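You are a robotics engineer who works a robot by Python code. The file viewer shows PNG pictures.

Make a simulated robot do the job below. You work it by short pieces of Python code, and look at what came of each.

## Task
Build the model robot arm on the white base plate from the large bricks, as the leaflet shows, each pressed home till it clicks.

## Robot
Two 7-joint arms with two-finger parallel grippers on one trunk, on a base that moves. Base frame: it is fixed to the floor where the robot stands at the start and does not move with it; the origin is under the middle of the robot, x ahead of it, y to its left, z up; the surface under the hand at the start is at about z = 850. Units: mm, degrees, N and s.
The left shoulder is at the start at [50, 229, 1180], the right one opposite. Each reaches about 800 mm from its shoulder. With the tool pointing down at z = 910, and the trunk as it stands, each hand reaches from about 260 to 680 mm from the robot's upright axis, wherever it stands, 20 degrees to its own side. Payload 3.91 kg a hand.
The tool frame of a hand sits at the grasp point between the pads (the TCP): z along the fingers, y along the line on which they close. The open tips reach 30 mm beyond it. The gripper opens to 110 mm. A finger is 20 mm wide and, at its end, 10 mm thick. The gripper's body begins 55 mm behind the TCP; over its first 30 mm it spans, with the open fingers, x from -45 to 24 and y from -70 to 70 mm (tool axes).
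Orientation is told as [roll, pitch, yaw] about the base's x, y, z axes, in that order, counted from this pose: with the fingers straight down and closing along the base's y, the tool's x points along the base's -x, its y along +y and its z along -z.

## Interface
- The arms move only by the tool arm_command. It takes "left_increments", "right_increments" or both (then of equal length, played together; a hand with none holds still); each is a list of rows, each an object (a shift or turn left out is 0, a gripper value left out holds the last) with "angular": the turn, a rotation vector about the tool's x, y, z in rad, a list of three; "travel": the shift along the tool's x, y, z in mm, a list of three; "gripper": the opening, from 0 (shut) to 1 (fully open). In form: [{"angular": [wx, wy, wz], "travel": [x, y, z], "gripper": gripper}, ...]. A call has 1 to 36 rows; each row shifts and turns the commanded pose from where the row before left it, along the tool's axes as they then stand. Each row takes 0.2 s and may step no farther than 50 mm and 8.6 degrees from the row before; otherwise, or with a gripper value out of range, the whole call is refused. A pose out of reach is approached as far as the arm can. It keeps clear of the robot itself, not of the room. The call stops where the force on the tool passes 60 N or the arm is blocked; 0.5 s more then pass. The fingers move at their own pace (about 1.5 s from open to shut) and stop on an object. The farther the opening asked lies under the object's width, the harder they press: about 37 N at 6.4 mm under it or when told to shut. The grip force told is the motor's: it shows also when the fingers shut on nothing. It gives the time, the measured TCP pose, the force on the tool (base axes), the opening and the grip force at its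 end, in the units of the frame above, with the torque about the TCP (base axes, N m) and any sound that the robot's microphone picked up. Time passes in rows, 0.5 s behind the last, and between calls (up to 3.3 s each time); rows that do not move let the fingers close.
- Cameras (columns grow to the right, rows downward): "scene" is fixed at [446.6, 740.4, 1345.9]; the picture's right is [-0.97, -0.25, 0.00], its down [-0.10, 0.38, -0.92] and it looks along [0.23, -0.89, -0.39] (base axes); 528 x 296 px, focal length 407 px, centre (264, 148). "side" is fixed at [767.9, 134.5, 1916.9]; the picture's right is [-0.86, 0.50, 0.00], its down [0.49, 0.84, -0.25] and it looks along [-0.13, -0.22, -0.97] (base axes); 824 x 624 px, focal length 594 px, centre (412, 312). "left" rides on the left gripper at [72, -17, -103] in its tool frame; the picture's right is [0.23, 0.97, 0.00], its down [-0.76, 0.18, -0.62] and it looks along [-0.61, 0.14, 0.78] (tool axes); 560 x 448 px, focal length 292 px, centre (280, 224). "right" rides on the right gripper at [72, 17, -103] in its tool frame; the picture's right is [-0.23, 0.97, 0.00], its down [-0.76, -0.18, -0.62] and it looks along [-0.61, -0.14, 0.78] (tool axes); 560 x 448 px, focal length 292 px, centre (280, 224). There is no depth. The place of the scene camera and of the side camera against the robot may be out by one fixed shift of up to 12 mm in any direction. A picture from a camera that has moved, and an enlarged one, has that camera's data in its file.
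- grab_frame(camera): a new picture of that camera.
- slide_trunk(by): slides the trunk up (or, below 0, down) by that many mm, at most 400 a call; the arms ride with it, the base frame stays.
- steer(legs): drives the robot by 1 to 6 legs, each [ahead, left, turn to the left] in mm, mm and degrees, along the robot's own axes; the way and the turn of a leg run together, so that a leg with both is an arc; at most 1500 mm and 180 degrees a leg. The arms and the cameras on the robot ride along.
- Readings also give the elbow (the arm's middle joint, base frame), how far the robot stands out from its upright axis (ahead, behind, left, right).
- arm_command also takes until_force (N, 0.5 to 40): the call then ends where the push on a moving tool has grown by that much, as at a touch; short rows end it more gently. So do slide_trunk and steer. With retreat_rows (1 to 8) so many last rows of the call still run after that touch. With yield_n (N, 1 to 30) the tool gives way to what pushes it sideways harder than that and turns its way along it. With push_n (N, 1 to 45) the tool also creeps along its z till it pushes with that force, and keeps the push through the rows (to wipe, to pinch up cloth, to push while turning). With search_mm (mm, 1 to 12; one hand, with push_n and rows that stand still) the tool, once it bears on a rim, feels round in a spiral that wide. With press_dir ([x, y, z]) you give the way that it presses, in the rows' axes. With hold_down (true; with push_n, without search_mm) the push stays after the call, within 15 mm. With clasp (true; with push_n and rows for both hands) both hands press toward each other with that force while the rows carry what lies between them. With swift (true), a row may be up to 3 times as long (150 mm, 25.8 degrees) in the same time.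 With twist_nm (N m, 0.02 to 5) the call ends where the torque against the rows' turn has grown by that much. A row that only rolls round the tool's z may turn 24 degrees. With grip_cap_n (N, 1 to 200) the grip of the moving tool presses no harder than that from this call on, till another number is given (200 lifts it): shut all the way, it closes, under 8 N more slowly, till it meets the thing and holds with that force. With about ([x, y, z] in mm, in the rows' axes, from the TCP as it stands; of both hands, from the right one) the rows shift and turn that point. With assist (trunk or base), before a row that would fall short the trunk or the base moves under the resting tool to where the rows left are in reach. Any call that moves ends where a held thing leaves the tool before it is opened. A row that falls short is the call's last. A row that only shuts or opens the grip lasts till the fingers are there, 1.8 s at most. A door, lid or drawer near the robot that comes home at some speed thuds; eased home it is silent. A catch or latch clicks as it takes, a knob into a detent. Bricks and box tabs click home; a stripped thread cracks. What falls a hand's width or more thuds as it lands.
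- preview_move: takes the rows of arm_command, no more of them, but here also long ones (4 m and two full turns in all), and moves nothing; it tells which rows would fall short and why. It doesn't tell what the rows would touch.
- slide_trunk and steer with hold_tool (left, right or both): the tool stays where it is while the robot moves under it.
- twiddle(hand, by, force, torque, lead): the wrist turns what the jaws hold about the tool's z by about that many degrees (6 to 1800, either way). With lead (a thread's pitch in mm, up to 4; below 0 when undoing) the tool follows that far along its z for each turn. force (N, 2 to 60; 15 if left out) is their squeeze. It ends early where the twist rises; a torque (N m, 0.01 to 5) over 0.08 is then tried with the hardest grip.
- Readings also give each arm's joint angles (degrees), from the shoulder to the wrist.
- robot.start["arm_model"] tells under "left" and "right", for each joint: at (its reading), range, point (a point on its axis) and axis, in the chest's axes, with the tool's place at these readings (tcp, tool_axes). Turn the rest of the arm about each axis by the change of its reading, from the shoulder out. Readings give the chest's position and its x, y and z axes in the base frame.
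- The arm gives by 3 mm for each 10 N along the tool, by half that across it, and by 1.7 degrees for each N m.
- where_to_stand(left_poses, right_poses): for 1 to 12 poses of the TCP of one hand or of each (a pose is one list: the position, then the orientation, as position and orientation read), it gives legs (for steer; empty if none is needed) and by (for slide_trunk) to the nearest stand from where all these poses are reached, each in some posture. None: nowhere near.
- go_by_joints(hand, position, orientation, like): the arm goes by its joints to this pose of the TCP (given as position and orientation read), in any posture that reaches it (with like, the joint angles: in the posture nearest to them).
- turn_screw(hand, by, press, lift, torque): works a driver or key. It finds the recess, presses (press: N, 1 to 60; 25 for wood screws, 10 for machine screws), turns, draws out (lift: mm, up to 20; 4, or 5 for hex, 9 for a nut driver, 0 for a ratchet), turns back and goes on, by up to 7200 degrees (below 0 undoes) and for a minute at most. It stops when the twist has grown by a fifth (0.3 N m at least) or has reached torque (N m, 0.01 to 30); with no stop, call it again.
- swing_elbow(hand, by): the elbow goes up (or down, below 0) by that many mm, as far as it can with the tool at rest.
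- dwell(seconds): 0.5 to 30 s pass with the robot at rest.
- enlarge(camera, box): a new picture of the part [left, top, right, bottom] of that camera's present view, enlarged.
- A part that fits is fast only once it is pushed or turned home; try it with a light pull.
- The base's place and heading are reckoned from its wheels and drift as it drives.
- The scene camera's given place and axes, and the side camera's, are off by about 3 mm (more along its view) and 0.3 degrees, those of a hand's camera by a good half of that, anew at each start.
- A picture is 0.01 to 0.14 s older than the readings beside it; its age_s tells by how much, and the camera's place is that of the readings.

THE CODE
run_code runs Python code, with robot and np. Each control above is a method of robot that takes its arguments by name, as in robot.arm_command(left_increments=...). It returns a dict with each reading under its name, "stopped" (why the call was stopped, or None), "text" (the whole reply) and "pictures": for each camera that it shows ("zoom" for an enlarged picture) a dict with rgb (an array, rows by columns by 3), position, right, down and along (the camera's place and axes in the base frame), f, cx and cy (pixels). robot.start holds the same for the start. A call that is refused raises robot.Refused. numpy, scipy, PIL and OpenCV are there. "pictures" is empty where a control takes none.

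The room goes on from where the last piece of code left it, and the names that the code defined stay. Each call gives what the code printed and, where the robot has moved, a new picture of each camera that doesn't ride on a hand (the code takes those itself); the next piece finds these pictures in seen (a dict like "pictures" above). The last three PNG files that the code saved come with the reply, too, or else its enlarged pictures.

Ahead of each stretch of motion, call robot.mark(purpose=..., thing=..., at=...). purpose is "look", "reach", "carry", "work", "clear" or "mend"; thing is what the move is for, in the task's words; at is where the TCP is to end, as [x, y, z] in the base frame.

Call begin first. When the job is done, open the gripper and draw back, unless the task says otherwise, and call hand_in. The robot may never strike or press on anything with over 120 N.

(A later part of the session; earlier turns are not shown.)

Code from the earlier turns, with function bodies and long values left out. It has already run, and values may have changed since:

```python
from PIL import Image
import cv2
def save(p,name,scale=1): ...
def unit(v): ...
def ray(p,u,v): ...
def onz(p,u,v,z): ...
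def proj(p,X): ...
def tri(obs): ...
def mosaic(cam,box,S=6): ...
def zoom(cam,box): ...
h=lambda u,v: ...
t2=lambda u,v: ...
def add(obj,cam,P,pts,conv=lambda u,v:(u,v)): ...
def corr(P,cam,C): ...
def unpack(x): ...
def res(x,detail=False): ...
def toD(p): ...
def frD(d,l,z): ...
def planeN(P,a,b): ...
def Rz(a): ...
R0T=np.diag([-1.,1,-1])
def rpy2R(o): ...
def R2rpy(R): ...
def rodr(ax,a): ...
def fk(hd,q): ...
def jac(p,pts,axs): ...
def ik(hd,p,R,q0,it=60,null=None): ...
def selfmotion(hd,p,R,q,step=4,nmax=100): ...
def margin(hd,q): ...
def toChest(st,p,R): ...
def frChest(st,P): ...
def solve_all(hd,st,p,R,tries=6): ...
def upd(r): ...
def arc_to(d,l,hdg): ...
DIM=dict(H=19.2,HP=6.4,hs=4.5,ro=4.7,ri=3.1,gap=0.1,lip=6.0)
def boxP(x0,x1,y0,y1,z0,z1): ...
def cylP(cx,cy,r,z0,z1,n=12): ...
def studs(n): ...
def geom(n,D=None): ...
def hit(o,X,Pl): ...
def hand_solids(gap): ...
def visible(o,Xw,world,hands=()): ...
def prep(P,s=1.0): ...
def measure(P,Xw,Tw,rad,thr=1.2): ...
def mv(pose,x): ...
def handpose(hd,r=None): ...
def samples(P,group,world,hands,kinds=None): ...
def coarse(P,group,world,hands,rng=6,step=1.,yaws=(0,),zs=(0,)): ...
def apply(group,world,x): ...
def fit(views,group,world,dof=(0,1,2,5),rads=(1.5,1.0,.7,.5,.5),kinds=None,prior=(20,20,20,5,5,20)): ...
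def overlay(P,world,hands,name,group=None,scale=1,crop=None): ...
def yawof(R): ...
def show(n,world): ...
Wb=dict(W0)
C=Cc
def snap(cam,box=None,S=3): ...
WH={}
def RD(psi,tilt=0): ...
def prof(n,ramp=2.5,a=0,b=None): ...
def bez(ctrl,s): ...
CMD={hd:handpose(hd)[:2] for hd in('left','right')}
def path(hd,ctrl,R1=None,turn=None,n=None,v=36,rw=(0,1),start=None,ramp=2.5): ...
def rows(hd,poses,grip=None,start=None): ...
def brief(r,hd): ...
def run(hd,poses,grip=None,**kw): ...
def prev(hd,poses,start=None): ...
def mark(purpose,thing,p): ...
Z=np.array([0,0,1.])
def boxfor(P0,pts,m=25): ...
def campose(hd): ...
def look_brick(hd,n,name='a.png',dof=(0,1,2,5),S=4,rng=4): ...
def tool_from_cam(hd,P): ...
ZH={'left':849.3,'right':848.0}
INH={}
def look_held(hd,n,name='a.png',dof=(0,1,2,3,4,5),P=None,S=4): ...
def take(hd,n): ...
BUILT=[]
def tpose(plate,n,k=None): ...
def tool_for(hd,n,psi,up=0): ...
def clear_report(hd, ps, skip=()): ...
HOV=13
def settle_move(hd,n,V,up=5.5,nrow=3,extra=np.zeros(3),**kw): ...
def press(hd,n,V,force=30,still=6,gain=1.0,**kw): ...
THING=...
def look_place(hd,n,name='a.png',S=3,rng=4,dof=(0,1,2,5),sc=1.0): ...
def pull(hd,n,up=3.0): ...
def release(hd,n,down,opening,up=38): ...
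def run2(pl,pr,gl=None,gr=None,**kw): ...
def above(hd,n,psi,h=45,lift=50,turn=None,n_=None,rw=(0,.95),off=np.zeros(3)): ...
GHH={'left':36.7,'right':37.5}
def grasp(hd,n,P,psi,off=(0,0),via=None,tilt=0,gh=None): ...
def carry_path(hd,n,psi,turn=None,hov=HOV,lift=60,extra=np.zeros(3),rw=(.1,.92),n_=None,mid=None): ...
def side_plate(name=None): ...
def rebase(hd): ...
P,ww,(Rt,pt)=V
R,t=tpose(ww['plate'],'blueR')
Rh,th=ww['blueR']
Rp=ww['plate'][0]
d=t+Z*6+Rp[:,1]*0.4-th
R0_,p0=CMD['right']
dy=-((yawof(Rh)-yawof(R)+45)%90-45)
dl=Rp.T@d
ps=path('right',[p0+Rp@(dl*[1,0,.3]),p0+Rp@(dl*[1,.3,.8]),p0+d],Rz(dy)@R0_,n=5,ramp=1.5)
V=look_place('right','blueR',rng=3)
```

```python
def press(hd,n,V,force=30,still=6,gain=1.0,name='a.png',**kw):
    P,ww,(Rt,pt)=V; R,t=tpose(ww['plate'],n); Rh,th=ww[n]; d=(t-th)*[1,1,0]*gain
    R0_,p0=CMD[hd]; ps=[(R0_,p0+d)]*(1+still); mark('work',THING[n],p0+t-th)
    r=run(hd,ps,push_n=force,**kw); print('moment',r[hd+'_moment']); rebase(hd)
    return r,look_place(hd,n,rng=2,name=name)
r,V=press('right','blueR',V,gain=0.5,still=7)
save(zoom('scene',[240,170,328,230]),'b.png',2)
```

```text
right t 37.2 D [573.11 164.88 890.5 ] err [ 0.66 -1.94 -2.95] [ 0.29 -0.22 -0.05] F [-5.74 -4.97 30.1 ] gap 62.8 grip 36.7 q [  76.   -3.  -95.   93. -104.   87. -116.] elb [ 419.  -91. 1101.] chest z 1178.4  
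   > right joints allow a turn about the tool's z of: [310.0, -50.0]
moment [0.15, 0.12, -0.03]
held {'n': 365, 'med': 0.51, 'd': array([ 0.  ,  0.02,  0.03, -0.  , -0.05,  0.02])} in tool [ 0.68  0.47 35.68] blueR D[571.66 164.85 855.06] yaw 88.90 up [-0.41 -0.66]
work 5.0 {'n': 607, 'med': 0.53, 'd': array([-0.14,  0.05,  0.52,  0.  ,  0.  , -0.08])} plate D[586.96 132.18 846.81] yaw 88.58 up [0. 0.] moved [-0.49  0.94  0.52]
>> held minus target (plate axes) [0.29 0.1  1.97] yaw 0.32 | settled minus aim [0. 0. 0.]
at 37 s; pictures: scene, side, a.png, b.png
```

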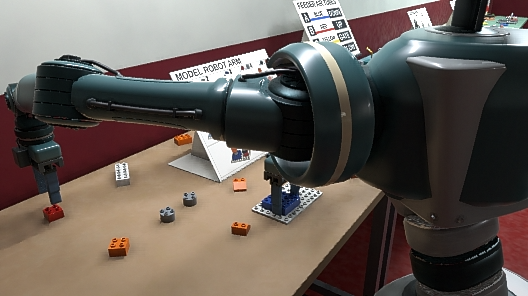

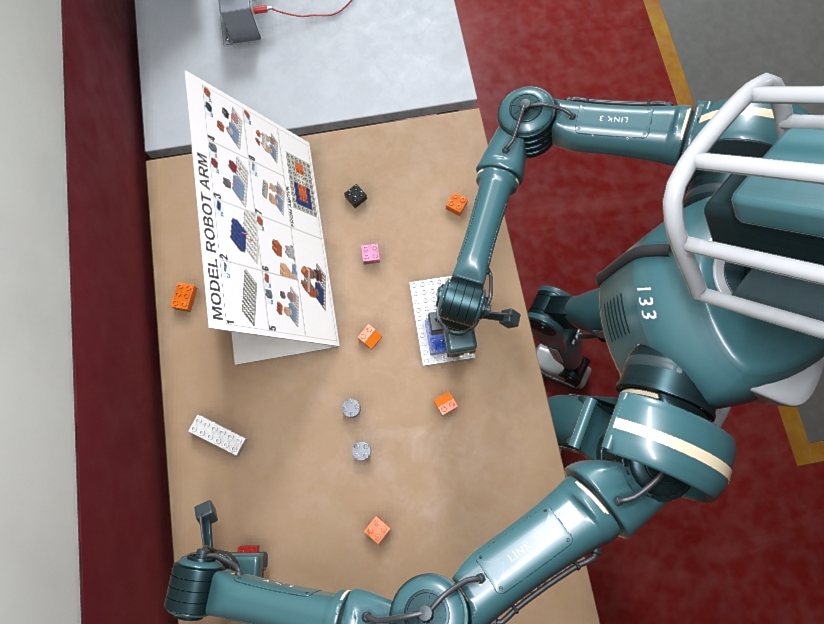

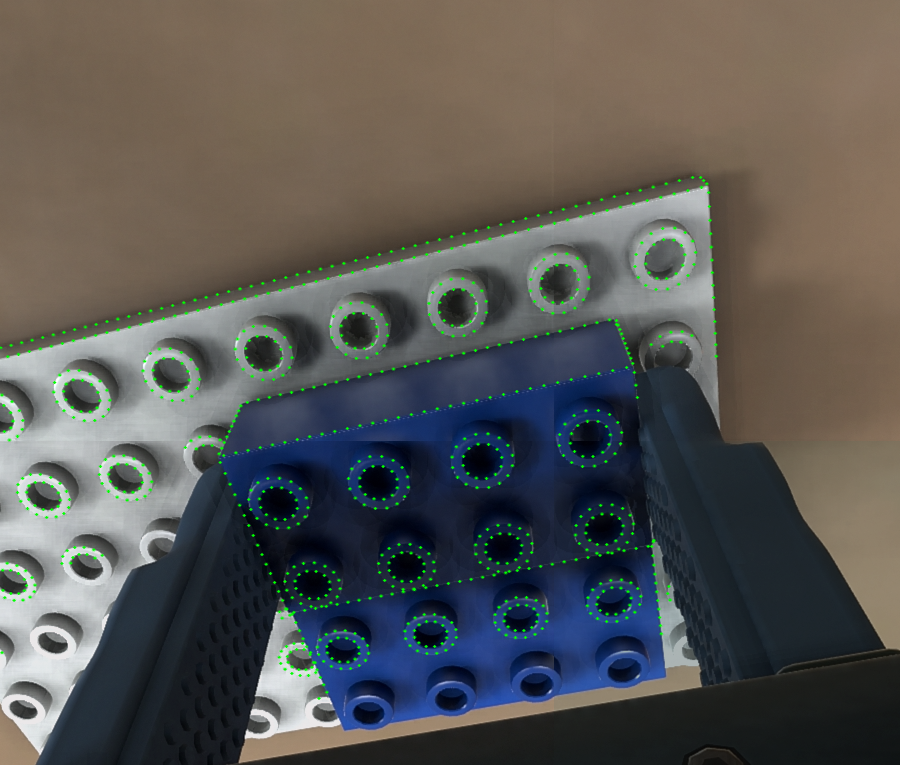

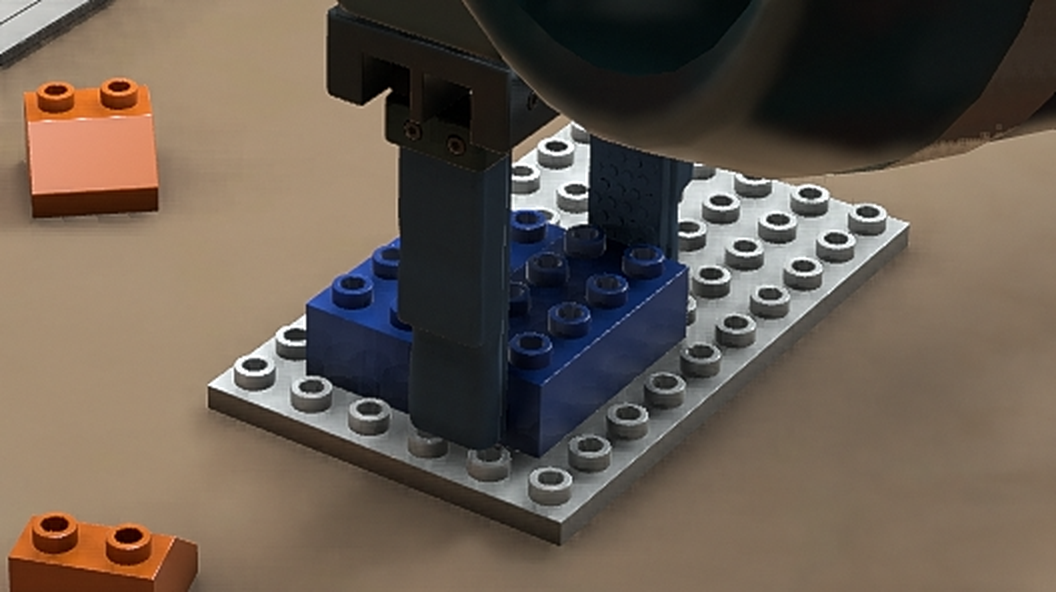

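```python
P=corr(snap('scene',(250,185,310,228),6),'scene',C); pl=Wb['plate']; ww={'plate':pl,'blueL':tpose(pl,'blueL')}; R,t=tpose(pl,'blueR'); ww['blueR']=(R,t+Z*2)
hn=[(RD(-1),t+Z*38,64)]
print(fit([(P,hn)],['plate','blueL'],ww,dof=(0,1,5),rads=(1.5,1,1)),show('plate',ww))
print(fit([(P,hn)],['blueR'],ww,dof=(2,),rads=(1.5,1,1)),ww['plate'][0].T@(ww['blueR'][1]-tpose(ww['plate'],'blueR')[1]))
overlay(P,ww,hn,'a.png',scale=4)
im=np.array(Image.open('a.png')); R,t=ww['plate']
for hz,col in((DIM['HP']+4.4,(255,0,0)),(DIM['HP']+8.4,(255,255,0))):
    pts=proj(P,np.array([[64,26,hz],[74,26,hz],[74,6,hz]])@R.T+t)*4
    cv2.polylines(im,[pts.astype(np.int32)],False,col,1,cv2.LINE_AA)
save(im,'a.png')
```

```text
{'n': 790, 'med': 0.52, 'd': array([ 0.05, -0.14,  0.  ,  0.  ,  0.  , -0.11])} plate D[583.32 133.71 847.08] yaw 88.89 up [0. 0.]
{'n': 251, 'med': 0.85, 'd': array([ 0.  ,  0.  , -0.29,  0.  ,  0.  ,  0.  ])} [0.09 0.16 1.71]
at 37 s; pictures: a.png
```

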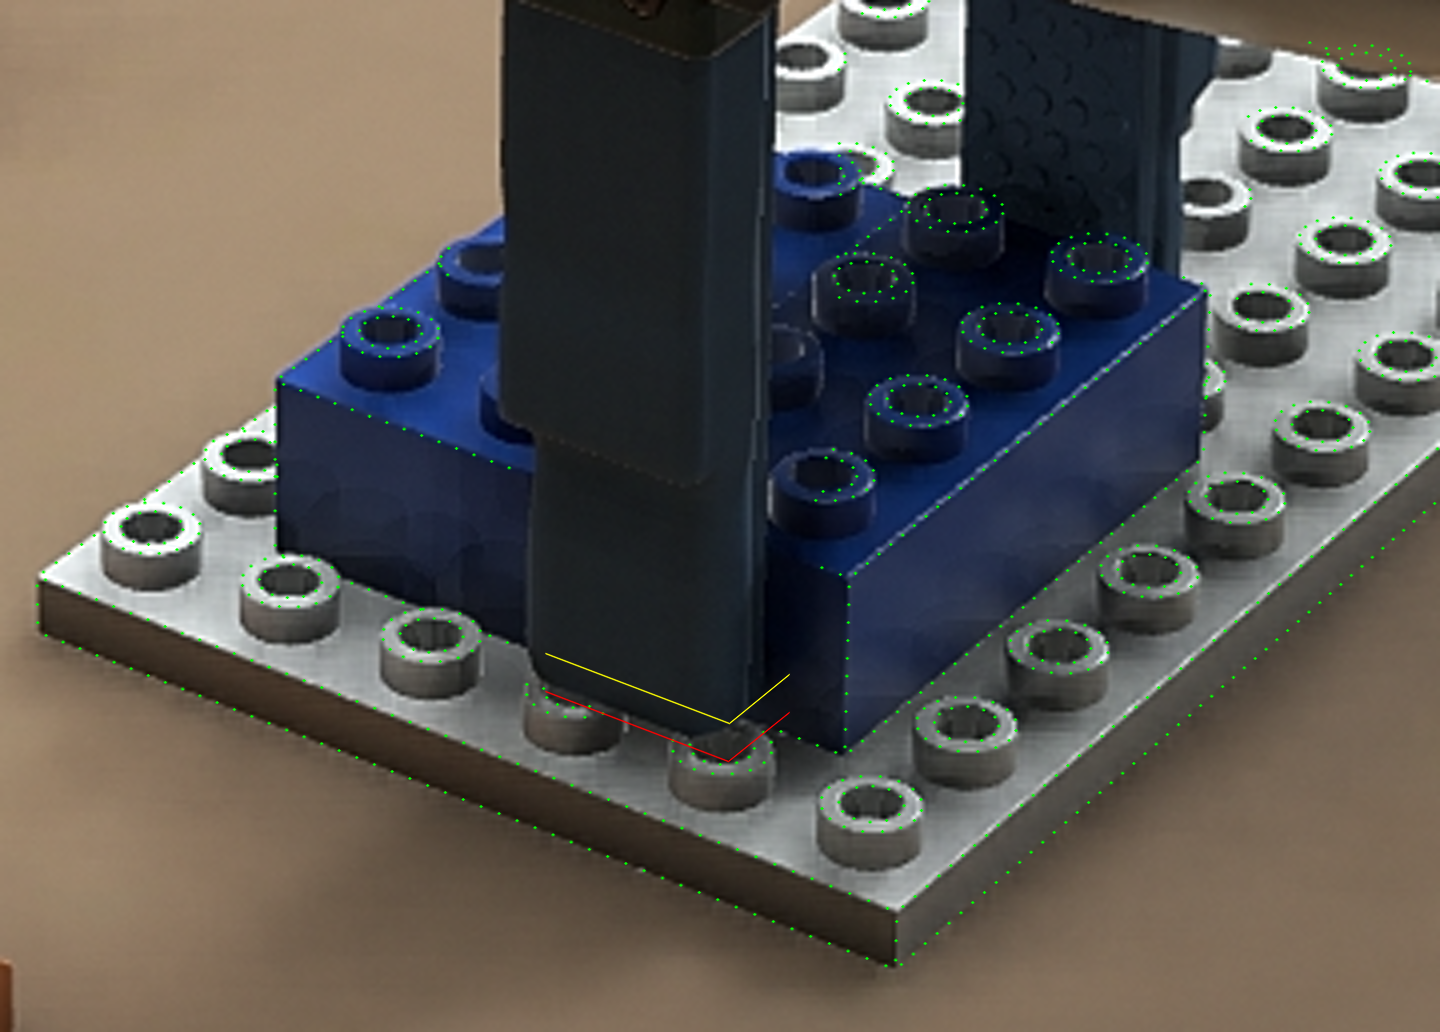

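```python
r,V=press('right','blueR',V,force=42,gain=0,still=6)
```

```text
right t 38.8 D [573.11 164.88 890.5 ] err [ 0.89  0.42 -0.24] [ 0.29 -0.12 -0.05] F [-5.7  -5.38 43.3 ] gap 62.8 grip 37.2 q [  76.   -4.  -95.   92. -104.   87. -116.] elb [ 419.  -91. 1101.] chest z 1178.2  
   > right joints allow a turn about the tool's z of: [310.0, -50.0]
moment [0.19, 0.25, -0.04]
held {'n': 366, 'med': 0.52, 'd': array([ 0.  , -0.01,  0.01, -0.  ,  0.  ,  0.  ])} in tool [ 0.67  0.46 35.67] blueR D[571.73 164.79 855.03] yaw 88.91 up [-0.38 -0.66]
work 5.1 {'n': 605, 'med': 0.55, 'd': array([ 0.04, -0.08, -0.03,  0.  ,  0.  ,  0.  ])} plate D[587.03 132.11 846.78] yaw 88.58 up [0. 0.] moved [ 0.07 -0.06 -0.03]
>> held minus target (plate axes) [0.29 0.1  1.97] yaw 0.32 | settled minus aim [0. 0. 0.]
at 39 s; pictures: scene, side, a.png
```

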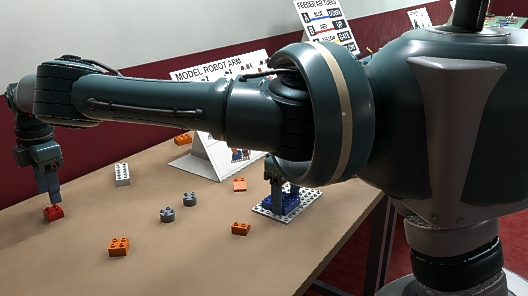

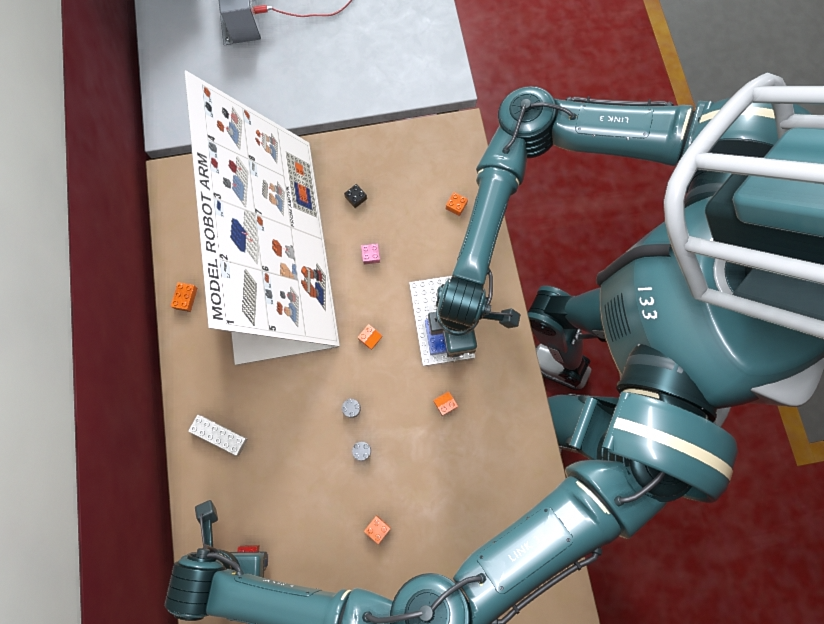

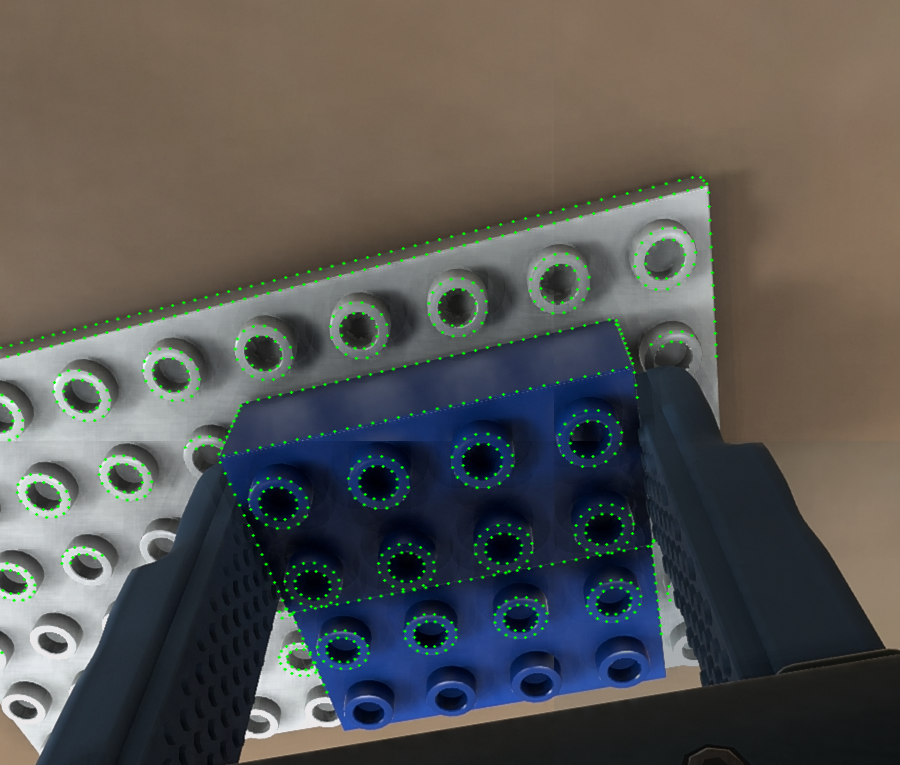

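```python
GHH['right']=41.0
R0_,p0=CMD['right']; p1=p0+Z*5.5
mark('mend','blue brick',p1)
r=run('right',[(R0_,p0+Z*1),(R0_,p0+Z*1),(R0_,p0+Z*3.5),(R0_,p1),(R0_,p1),(R0_,p1)],grip={1:71,5:0})
INH['right']=(INH['right'][0],INH['right'][1]+[0,0,4.5])
V=look_place('right','blueR',rng=2)
```

```text
right t 40.9 D [573.07 164.12 890.1 ] err [ 0.77 -0.28 -6.1 ] [ 0.29 -0.12 -0.05] F [-3.07 -0.91 28.5 ] gap 62.9 grip 36.9 q [  76.   -4.  -95.   92. -104.   86. -116.] elb [ 418.  -90. 1102.] chest z 1178.6  
   > right joints allow a turn about the tool's z of: [300.0, -50.0]
held {'n': 363, 'med': 0.48, 'd': array([-2.59,  1.01,  4.44, -0.24,  0.15,  0.05])} in tool [ 0.75  0.43 35.73] blueR D[572.93 164.55 854.43] yaw 89.11 up [-0.29 -0.37]
work 4.2 {'n': 605, 'med': 0.51, 'd': array([ 0.18, -0.62, -0.52,  0.  ,  0.  ,  0.24])} plate D[588.35 131.94 846.26] yaw 88.82 up [0. 0.] moved [ 1.32 -0.17 -0.52]
>> held minus target (plate axes) [0.29 0.08 1.89] yaw 0.29 | settled minus aim [ 1.3  -0.2  -6.04]
at 41 s; pictures: scene, side, a.png
```

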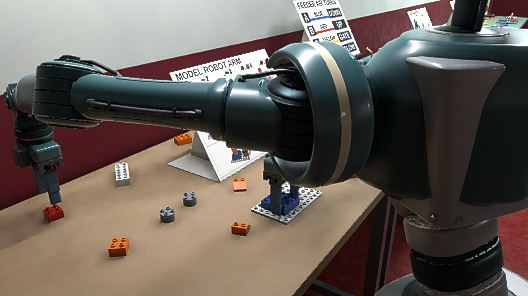

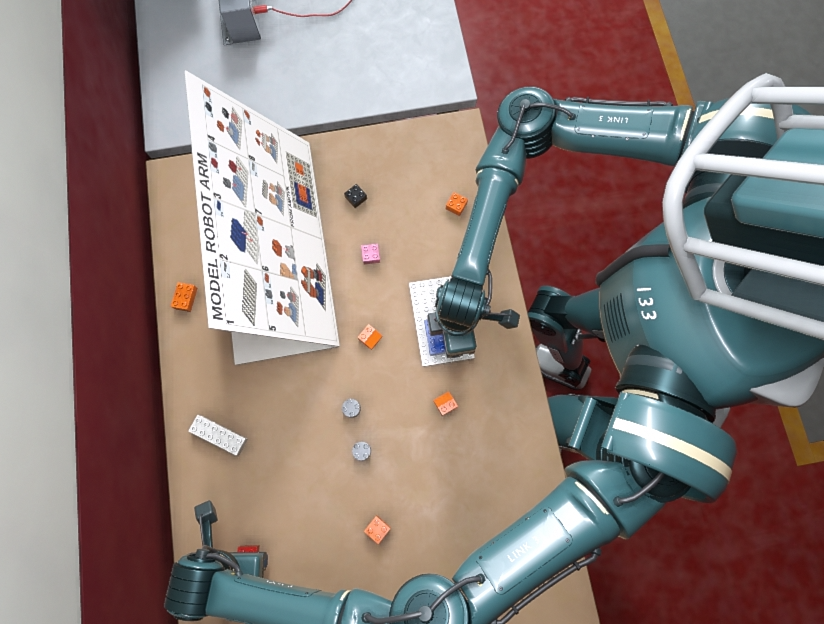

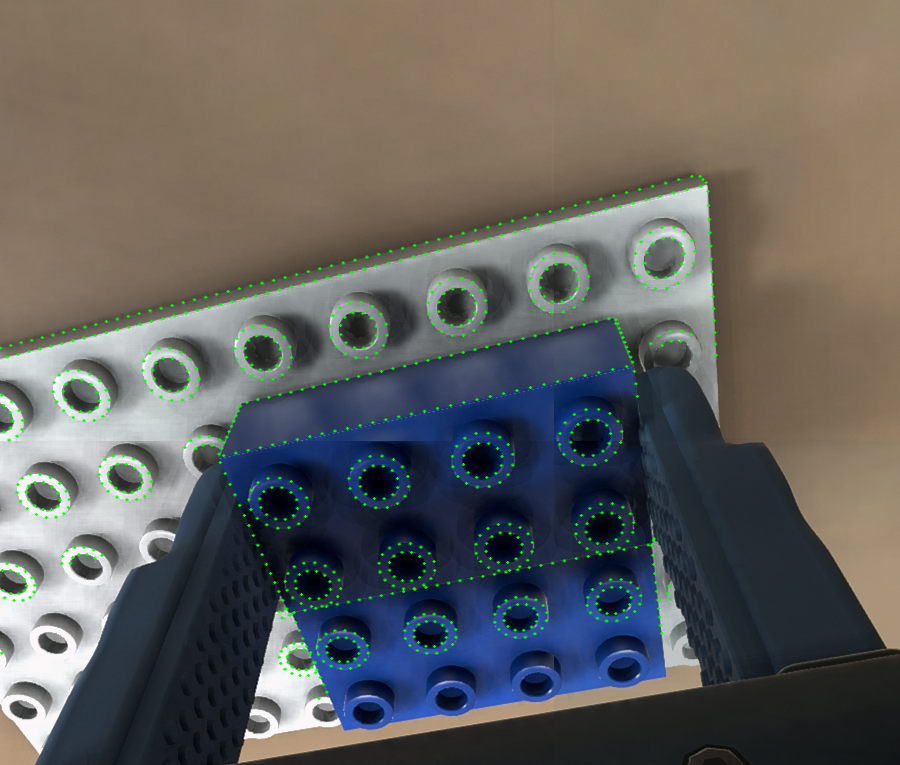

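```python
rebase('right'); R0_,pm=CMD['right']; p0=pm-Z*10; CMD['right']=(R0_,p0); p1=pm+Z*5
mark('mend','blue brick',p1)
r=run('right',[(R0_,p0+Z*4),(R0_,p0+Z*9),(R0_,p0+Z*9),(R0_,pm+Z*3),(R0_,p1),(R0_,p1),(R0_,p1)],grip={2:71,6:0})
INH['right']=(INH['right'][0],INH['right'][1]+[0,0,4.5])
V=look_place('right','blueR',rng=2)
```

```text
right t 43.3 D [572.49 164.23 892.6 ] err [-1.11  0.03 -2.57] [ 0.1   0.19 -0.05] F [-0.1  -0.89  2.3 ] gap 62.5 grip 36.7 q [  76.   -3.  -95.   93. -104.   87. -116.] elb [ 419.  -95. 1106.] chest z 1178.1  
   > right joints allow a turn about the tool's z of: [300.0, -50.0]
held {'n': 358, 'med': 0.56, 'd': array([-0.8 ,  0.79,  1.87,  0.18, -0.33,  0.46])} in tool [ 0.02  0.49 38.36] blueR D[571.23 163.72 854.71] yaw 89.41 up [-0.26 -0.51]
work 4.5 {'n': 643, 'med': 0.54, 'd': array([ 0.31, -0.18,  0.17,  0.  ,  0.  ,  0.23])} plate D[586.82 131.19 846.43] yaw 89.05 up [0. 0.] moved [-1.53 -0.75  0.17]
>> held minus target (plate axes) [0.26 0.13 2.  ] yaw 0.35 | settled minus aim [-2.25 -0.77 -2.09]
at 43 s; pictures: scene, side, a.png
```

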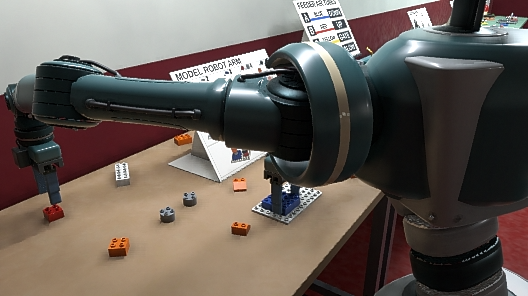

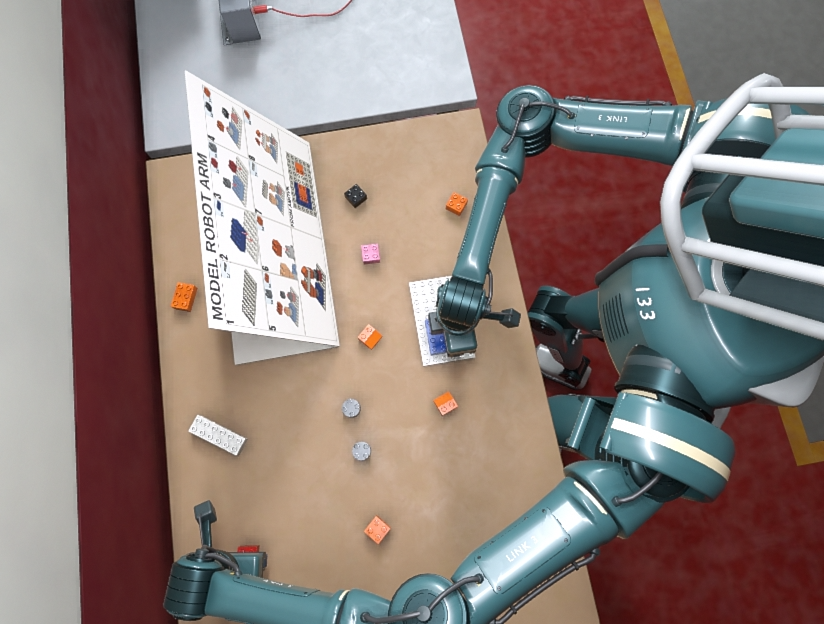

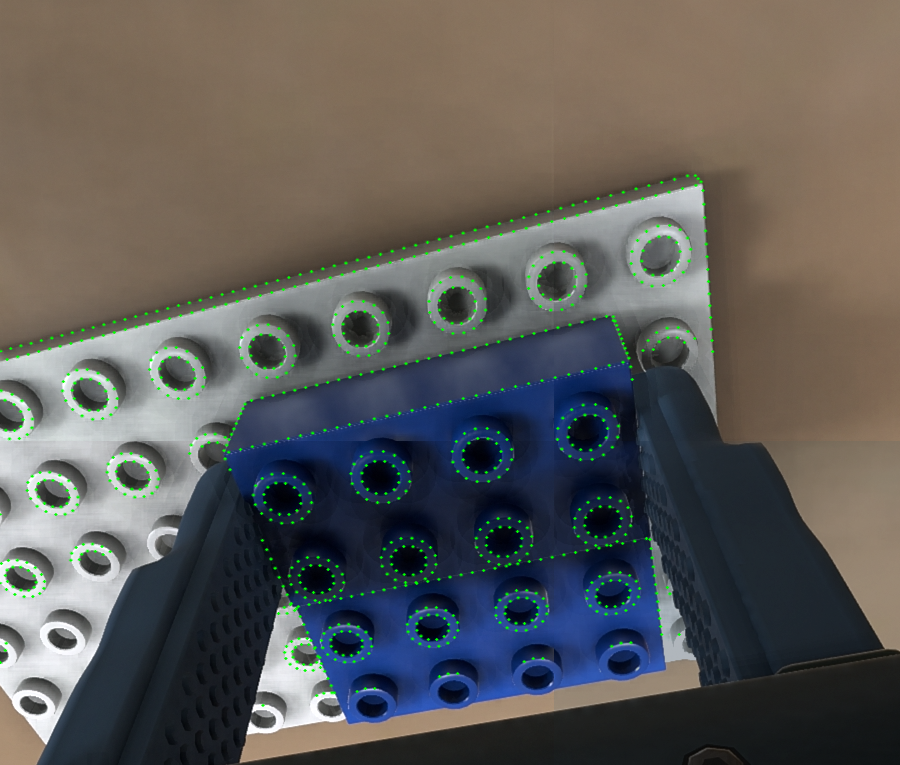

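```python
KZ=0.36  # mm of aim per N
def press(hd,n,V,force=30,still=6,gain=1.0,name='a.png',**kw):
    P,ww,(Rt,pt)=V; R,t=tpose(ww['plate'],n); Rh,th=ww[n]; d=(t-th)*[1,1,0]*gain
    R0_,p0=CMD[hd]; ps=[(R0_,p0+d)]*(1+still); mark('work',THING[n],p0+t-th)
    r=run(hd,ps,push_n=force,**kw); print('moment',r[hd+'_moment']); rebase(hd)
    V=look_place(hd,n,rng=2,name=name); CMD[hd]=(CMD[hd][0],CMD[hd][1]-Z*KZ*r[hd+'_contact_force'][2])
    return r,V
r,V=press('right','blueR',V,force=32,gain=0,still=5)
```

```text
right t 44.7 D [573.72 163.5  892.4 ] err [ 0.12 -0.7  -2.77] [ 0.09 -0.01  0.05] F [-4.83 -4.85 32.3 ] gap 62.5 grip 36.5 q [  76.   -4.  -95.   93. -104.   87. -116.] elb [ 422.  -93. 1103.] chest z 1178.6  
   > right joints allow a turn about the tool's z of: [300.0, -50.0]
   > heard: click
moment [0.06, 0.22, -0.03]
held {'n': 356, 'med': 0.51, 'd': array([-0.02, -0.09, -0.03, -0.  ,  0.23, -0.12])} in tool [ 0.01  0.4  38.39] blueR D[573.18 163.74 854.47] yaw 89.49 up [-0.21 -0.46]
work 4.7 {'n': 644, 'med': 0.57, 'd': array([-0.1 ,  0.44,  1.27,  0.  ,  0.  ,  0.18])} plate D[588.8  131.32 847.71] yaw 89.24 up [0. 0.] moved [1.98 0.13 1.27]
>> held minus target (plate axes) [0.21 0.05 0.49] yaw 0.25 | settled minus aim [0. 0. 0.]
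at 45 s; pictures: scene, side, a.png
```

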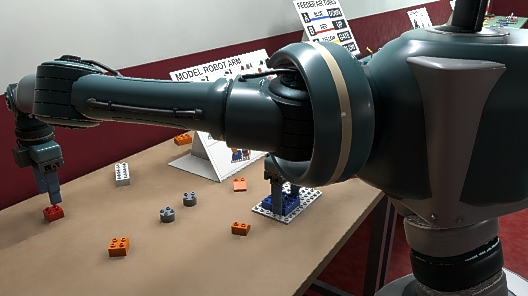

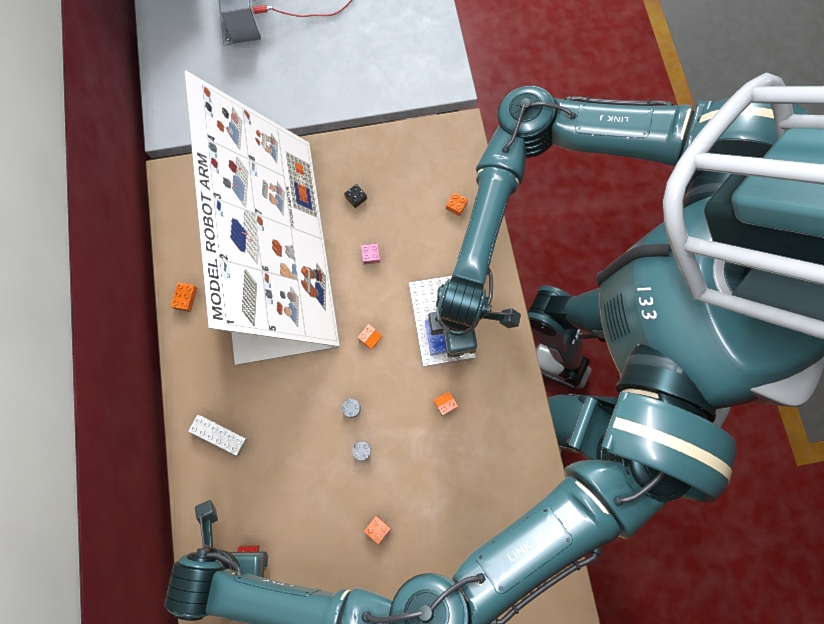

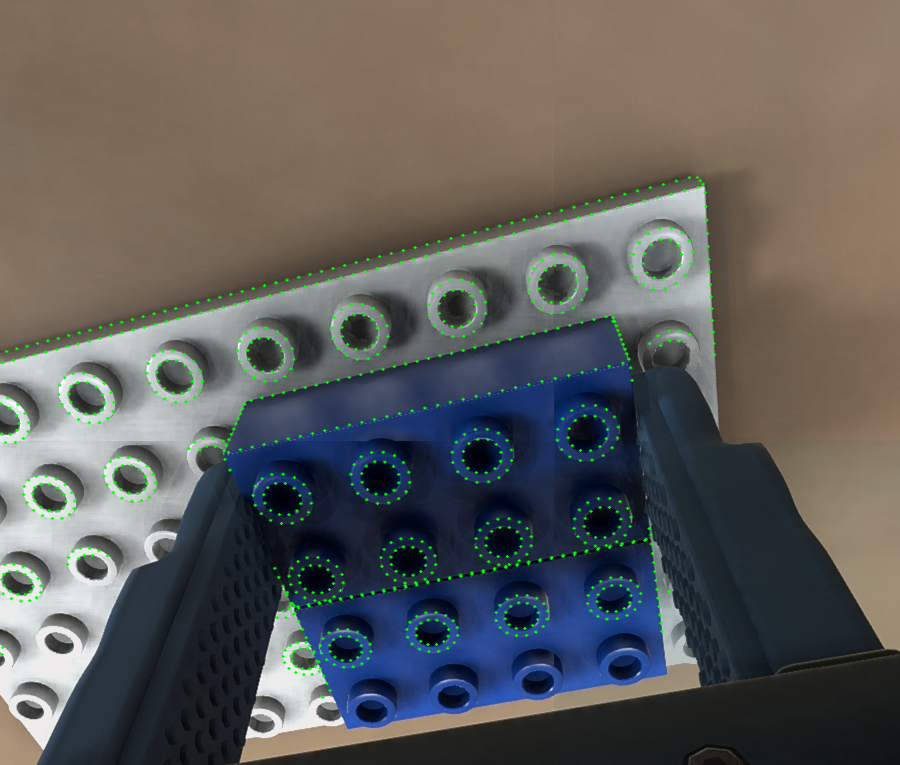

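```python
def pull(hd,n,V,up=2.5):
    R0_,p0=CMD[hd]; pm=V[2][1]; p1=np.array([p0[0],p0[1],pm[2]+up]); mark('work',THING[n],p1); z0=V[1]['plate'][1][2]
    r=run(hd,[(R0_,p0+(p1-p0)*s) for s in(.45,.85,1)])
    V2=look_place(hd,n,rng=2,name=None); print('plate rose',round(V2[1]['plate'][1][2]-z0,1)); return V2
V2=pull('right','blueR',V)
save(zoom('scene',[240,170,328,230]),'b.png',2)
```

```text
right t 45.7 D [573.47 163.31 892.5 ] err [ 0.3  -0.22 -2.87] [ 0.1   0.09 -0.05] F [ 0.35 -0.09 -0.5 ] gap 62.5 grip 36.7 q [  76.   -3.  -95.   93. -104.   87. -116.] elb [ 415.  -93. 1107.] chest z 1178.1  
   > right joints allow a turn about the tool's z of: [300.0, -50.0]
held {'n': 355, 'med': 0.49, 'd': array([ 0.02,  0.06,  0.03,  0.09, -0.03,  0.06])} in tool [ 0.01  0.46 38.36] blueR D[573.45 165.51 853.72] yaw 89.39 up [-0.19 -0.45]
work 4.1 {'n': 644, 'med': 0.52, 'd': array([ 0.76, -0.46, -0.68,  0.  ,  0.  , -0.12])} plate D[588.98 133.02 847.03] yaw 89.11 up [0. 0.] moved [ 0.18  1.71 -0.68]
>> held minus target (plate axes) [0.25 0.04 0.41] yaw 0.27 | settled minus aim [ 0.29  1.78 -3.29]
plate rose -0.7
at 46 s; pictures: scene, side, b.png
```

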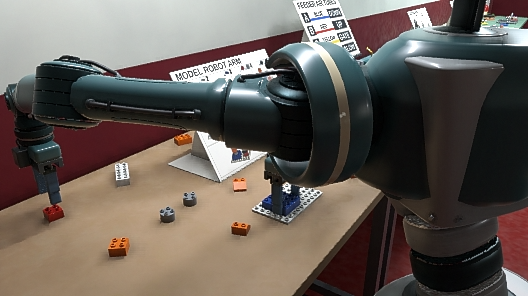

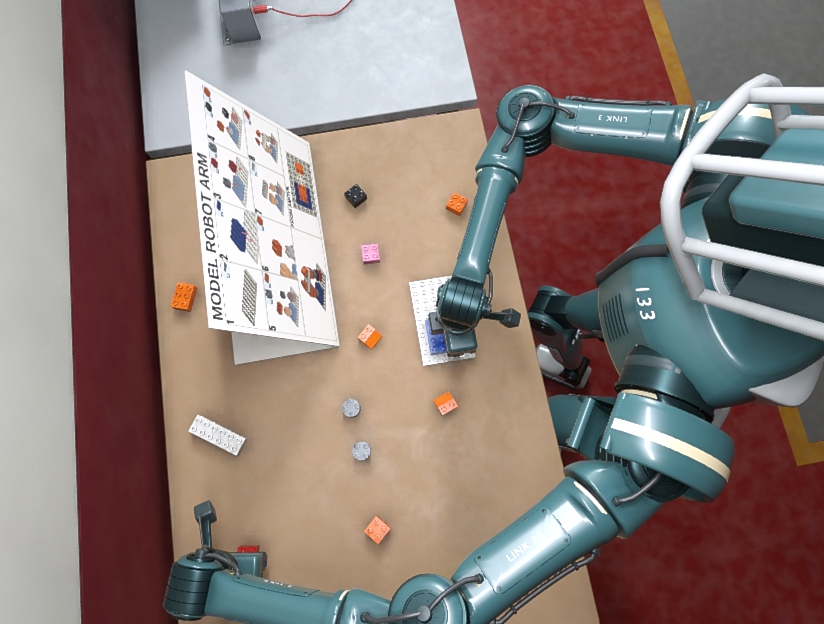

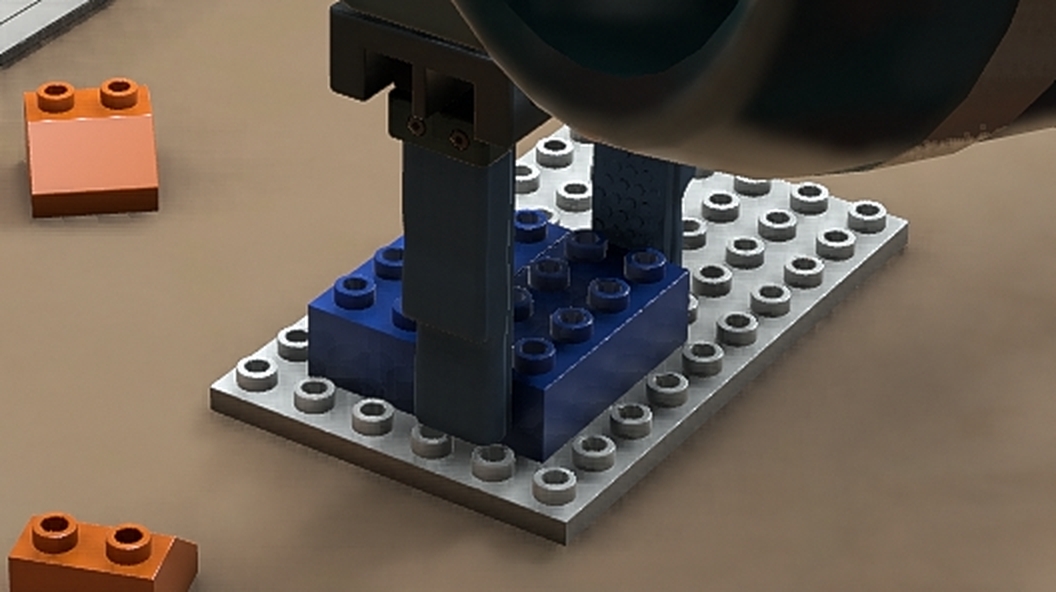

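```python
KZ=0.42; ZH['right']=846.8; GHH['right']=40.0
rebase('right'); r=release('right','blueR',0.0,80)
def grasp_path(hd,n,P,psi,off=(0,0),via=None,tilt=0,gh=None):
    Rt,pt=tool_from_cam(hd,P); R,t=WH[hd][n]; R0_,p0=CMD[hd]
    y=yawof(R)+20.05; psi=y+90*round((psi-y)/90); Rg=RD(psi,tilt)
    dy=(yawof(R0_@R0T)-yawof(Rt@R0T)+180)%360-180 if tilt==0 else 0
    g=t+Z*(gh or GHH[hd])+R[:,0]*off[0]+R[:,1]*off[1]; INH[hd]=(Rg.T@R,Rg.T@(t-g)); g=g+(p0-pt)
    ps=path(hd,[via if via is not None else g+Z*.6*(p0[2]-g[2]),g],Rz(dy)@Rg,v=16,rw=(0,.7)); k=len(ps); ps+=[ps[-1]]*4
    return ps,{k+1:0}
P=look_brick('left','red')
pl,gl=grasp_path('left','red',P,80)
rebase('right'); pr,_=above('right','black',-60,h=48,lift=30); clear_report('right',pr)
mark('reach','red brick',pl[-1][1]); r=run2(pl,pr,gl,{3:54})
look_held('left','red','b.png')
```

```text
right t 47.7 D [571.97 163.61 929.8 ] err [-1.49 -1.69 -0.28] [ 0.1   0.19 -0.05] F [ 0.4  -0.81  0.2 ] gap 80.3 grip 0.1 q [  80.   -3.  -92.   95. -100.   90. -115.] elb [ 422.  -92. 1123.] chest z 1178.2  
   > right joints allow a turn about the tool's z of: [290.0, -50.0]
4.2 {'n': 229, 'med': 0.38, 'd': array([-0.45,  0.33,  0.39,  0.  ,  0.  , -0.06])} red D[980.61 473.39 848.87] yaw 80.14 up [0. 0.] moved [ 1.69 -0.1   0.39]
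rows 12 lowest clearance (20, 'blueL', 0) max step 33 5.6
left t 50.5 D [979.25 473.1  887.5 ] err [-2.77  0.84  1.14] [ 0.21  0.06 -0.12] F [ 0.43 -0.59  0.  ] gap 30.2 grip 36.9 q [  90.   59. -118.   44.  -69.   71.  -84.] elb [ 699.  531. 1168.] chest z 1178.2  
   > left joints allow a turn about the tool's z of: [90.0, -260.0]
   > right joints allow a turn about the tool's z of: [290.0, -50.0]
right t 50.5 D [ 705.08 -138.99  928.8 ] err [ 0.72 -0.18 -2.5 ] [0.29 0.29 0.02] F [ 1.09  0.51 -0.6 ] gap 54.2 grip 0.1 q [  83.    4.  -86.   41.  -97.   87. -118.] elb [ 404. -132. 1142.] chest z 1178.2  
   > left joints allow a turn about the tool's z of: [90.0, -260.0]
   > right joints allow a turn about the tool's z of: [290.0, -50.0]
held {'n': 231, 'med': 0.5, 'd': array([ 0.03, -0.11, -0.17,  0.01,  0.45,  0.29])} in tool [ 0.15  1.03 36.87] red D[977.64 471.28 849.55] yaw 80.29 up [ 0.37 -0.12]
at 50 s; pictures: scene, side, a.png, b.png
```

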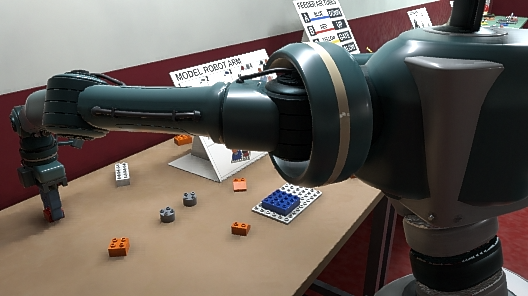

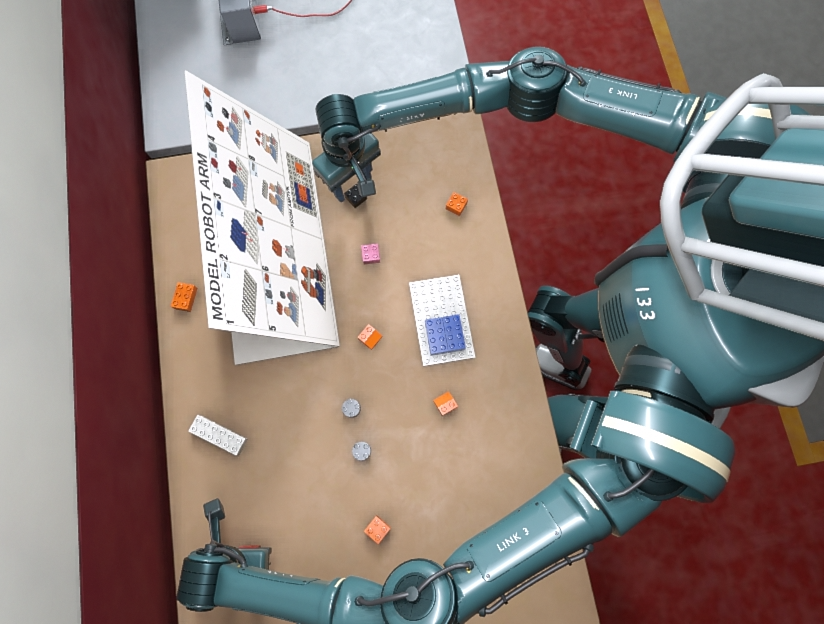

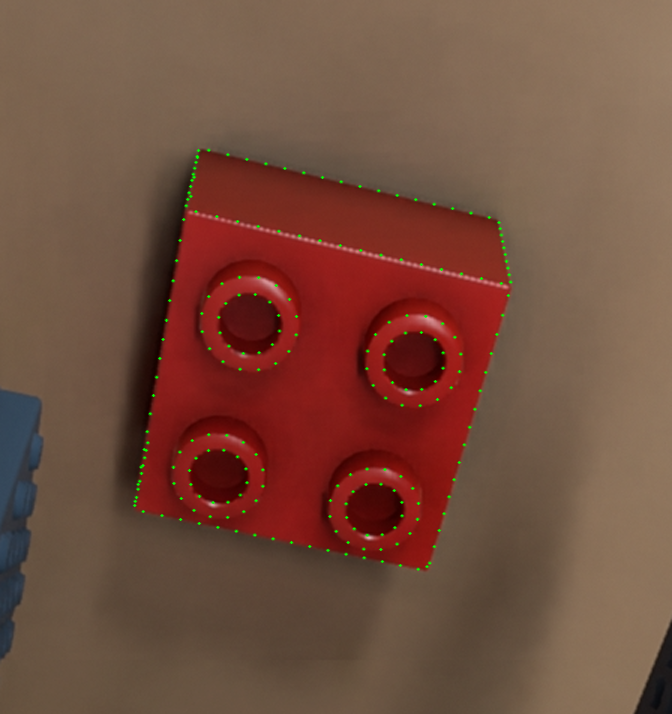

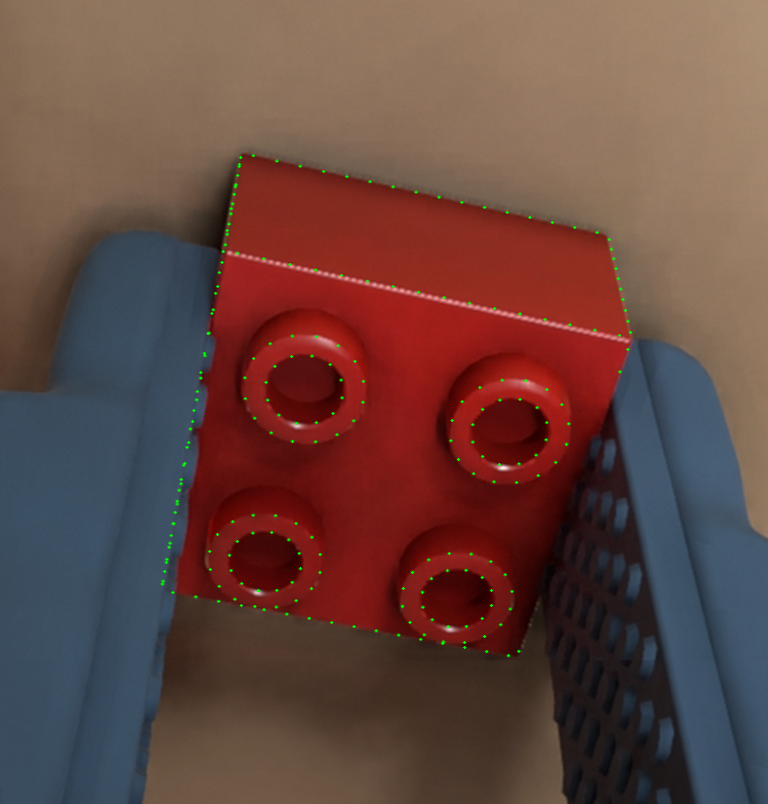

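```python
def scene_check(name='b.png',box=(245,150,330,230),hn=[]):
    P=corr(snap('scene',box,6),'scene',C); pl=Wb['plate']; ww={'plate':pl,**{b:tpose(pl,b) for b in BUILT}}
    f=fit([(P,hn)],list(ww),ww,dof=(0,1,2,5),rads=(1.5,1,1),prior=(2,2,.5,1,1,1))
    for b in BUILT:
        w2=dict(ww); f=fit([(P,hn)],[b],w2,dof=(2,),rads=(1.2,.8)); print(b,round(f['d'][2],2),end='; ')
    print(); save(P,name,2.5)
def sync_plate():
    d,dy=side_plate(); print('plate shift',toD(d),round(dy,2))
    for hd in WH:
        R,t=REG[hd]; WH[hd]['plate']=(R@Wb['plate'][0],R@Wb['plate'][1]+t)
REG={}
for hd,d_,l_,yw in(('left',585.0,131.0,88.6),('right',587.3,131.5,88.65)):
    R=Rz(yw-89.0); REG[hd]=(R,frD(d_,l_,ZH[hd])-R@frD(583.22,133.82,847.08))
sync_plate(); scene_check()
rebase('left'); ps=carry_path('left','red',89,hov=11,lift=70); clear_report('left',ps,['red'])
for R_,p_ in ps[-6:]: print(toD(p_))
```

```text
side {'n': 2375, 'med': 0.44, 'd': array([ 0.34, -0.17,  0.  ,  0.  ,  0.  ,  0.41])} plate D[583.6  133.78 847.08] yaw 89.41 up [0. 0.]
plate shift [ 0.38 -0.04  0.  ] 0.41
blueL 0.16; blueR 0.14; 
rows 19 lowest clearance (15, 'blueL', 16) max step 34 0.6
[674.27 170.72 954.1 ]
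[650.04 146.81 949.02]
[626.11 123.2  941.67]
[603.05 100.44 930.23]
[587.52  85.12 913.48]
[585.33  82.95 903.45]
at 50 s; pictures: b.png
```

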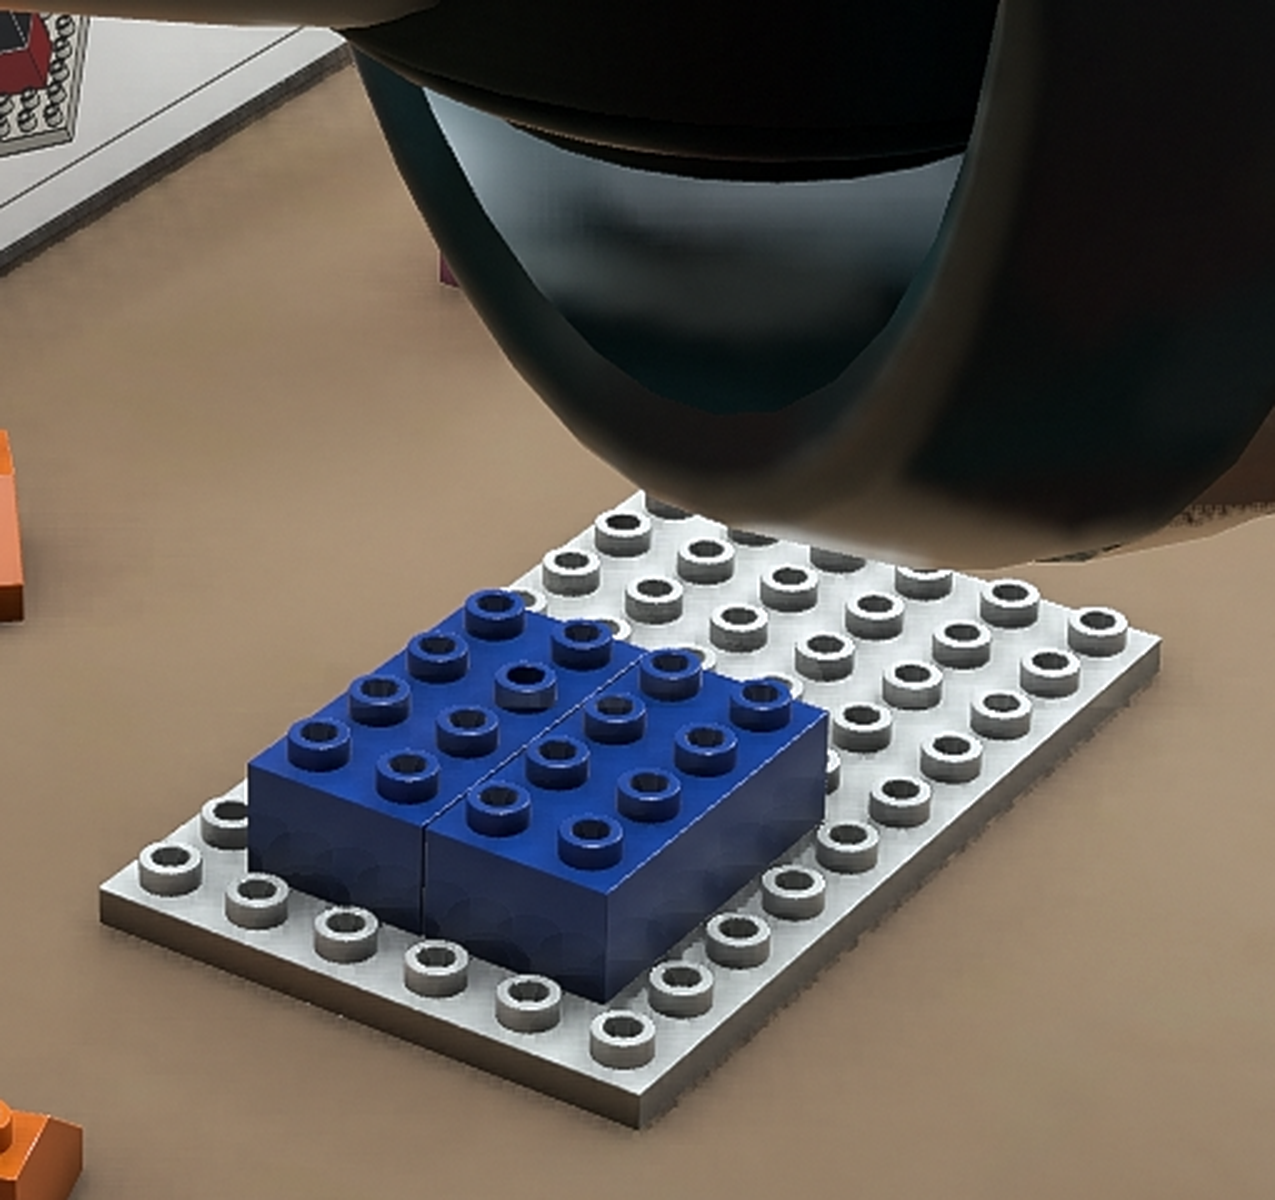

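```python
mark('carry','red brick',ps[-1][1]); r=run('left',ps)
V=look_place('left','red',rng=5)
```

```text
left t 54.7 D [585.97  85.58 902.8 ] err [ 0.65  2.63 -0.65] [-0.12 -0.    0.02] F [ 0.51 -0.24 -0.4 ] gap 30.2 grip 37.3 q [  99.   21. -116.  108.  -90.   66.   29.] elb [ 705.  330. 1216.] chest z 1177.9  
   > left joints allow a turn about the tool's z of: [200.0, -140.0]
held {'n': 231, 'med': 0.5, 'd': array([-0.11,  0.06, -0.2 , -0.05,  0.22, -0.12])} in tool [ 0.13  1.15 37.07] red D[585.85  83.97 865.74] yaw 88.88 up [0.13 0.21]
work 5.2 {'n': 590, 'med': 0.47, 'd': array([-0.18, -0.08, -0.24,  0.  ,  0.  ,  0.01])} plate D[585.58 129.89 849.06] yaw 89.02 up [0. 0.] moved [ 0.2  -1.07 -0.24]
>> held minus target (plate axes) [ 2.09 -1.05 10.4 ] yaw -0.14 | settled minus aim [ 1.38  1.04 -0.64]
at 55 s; pictures: scene, side, a.png
```

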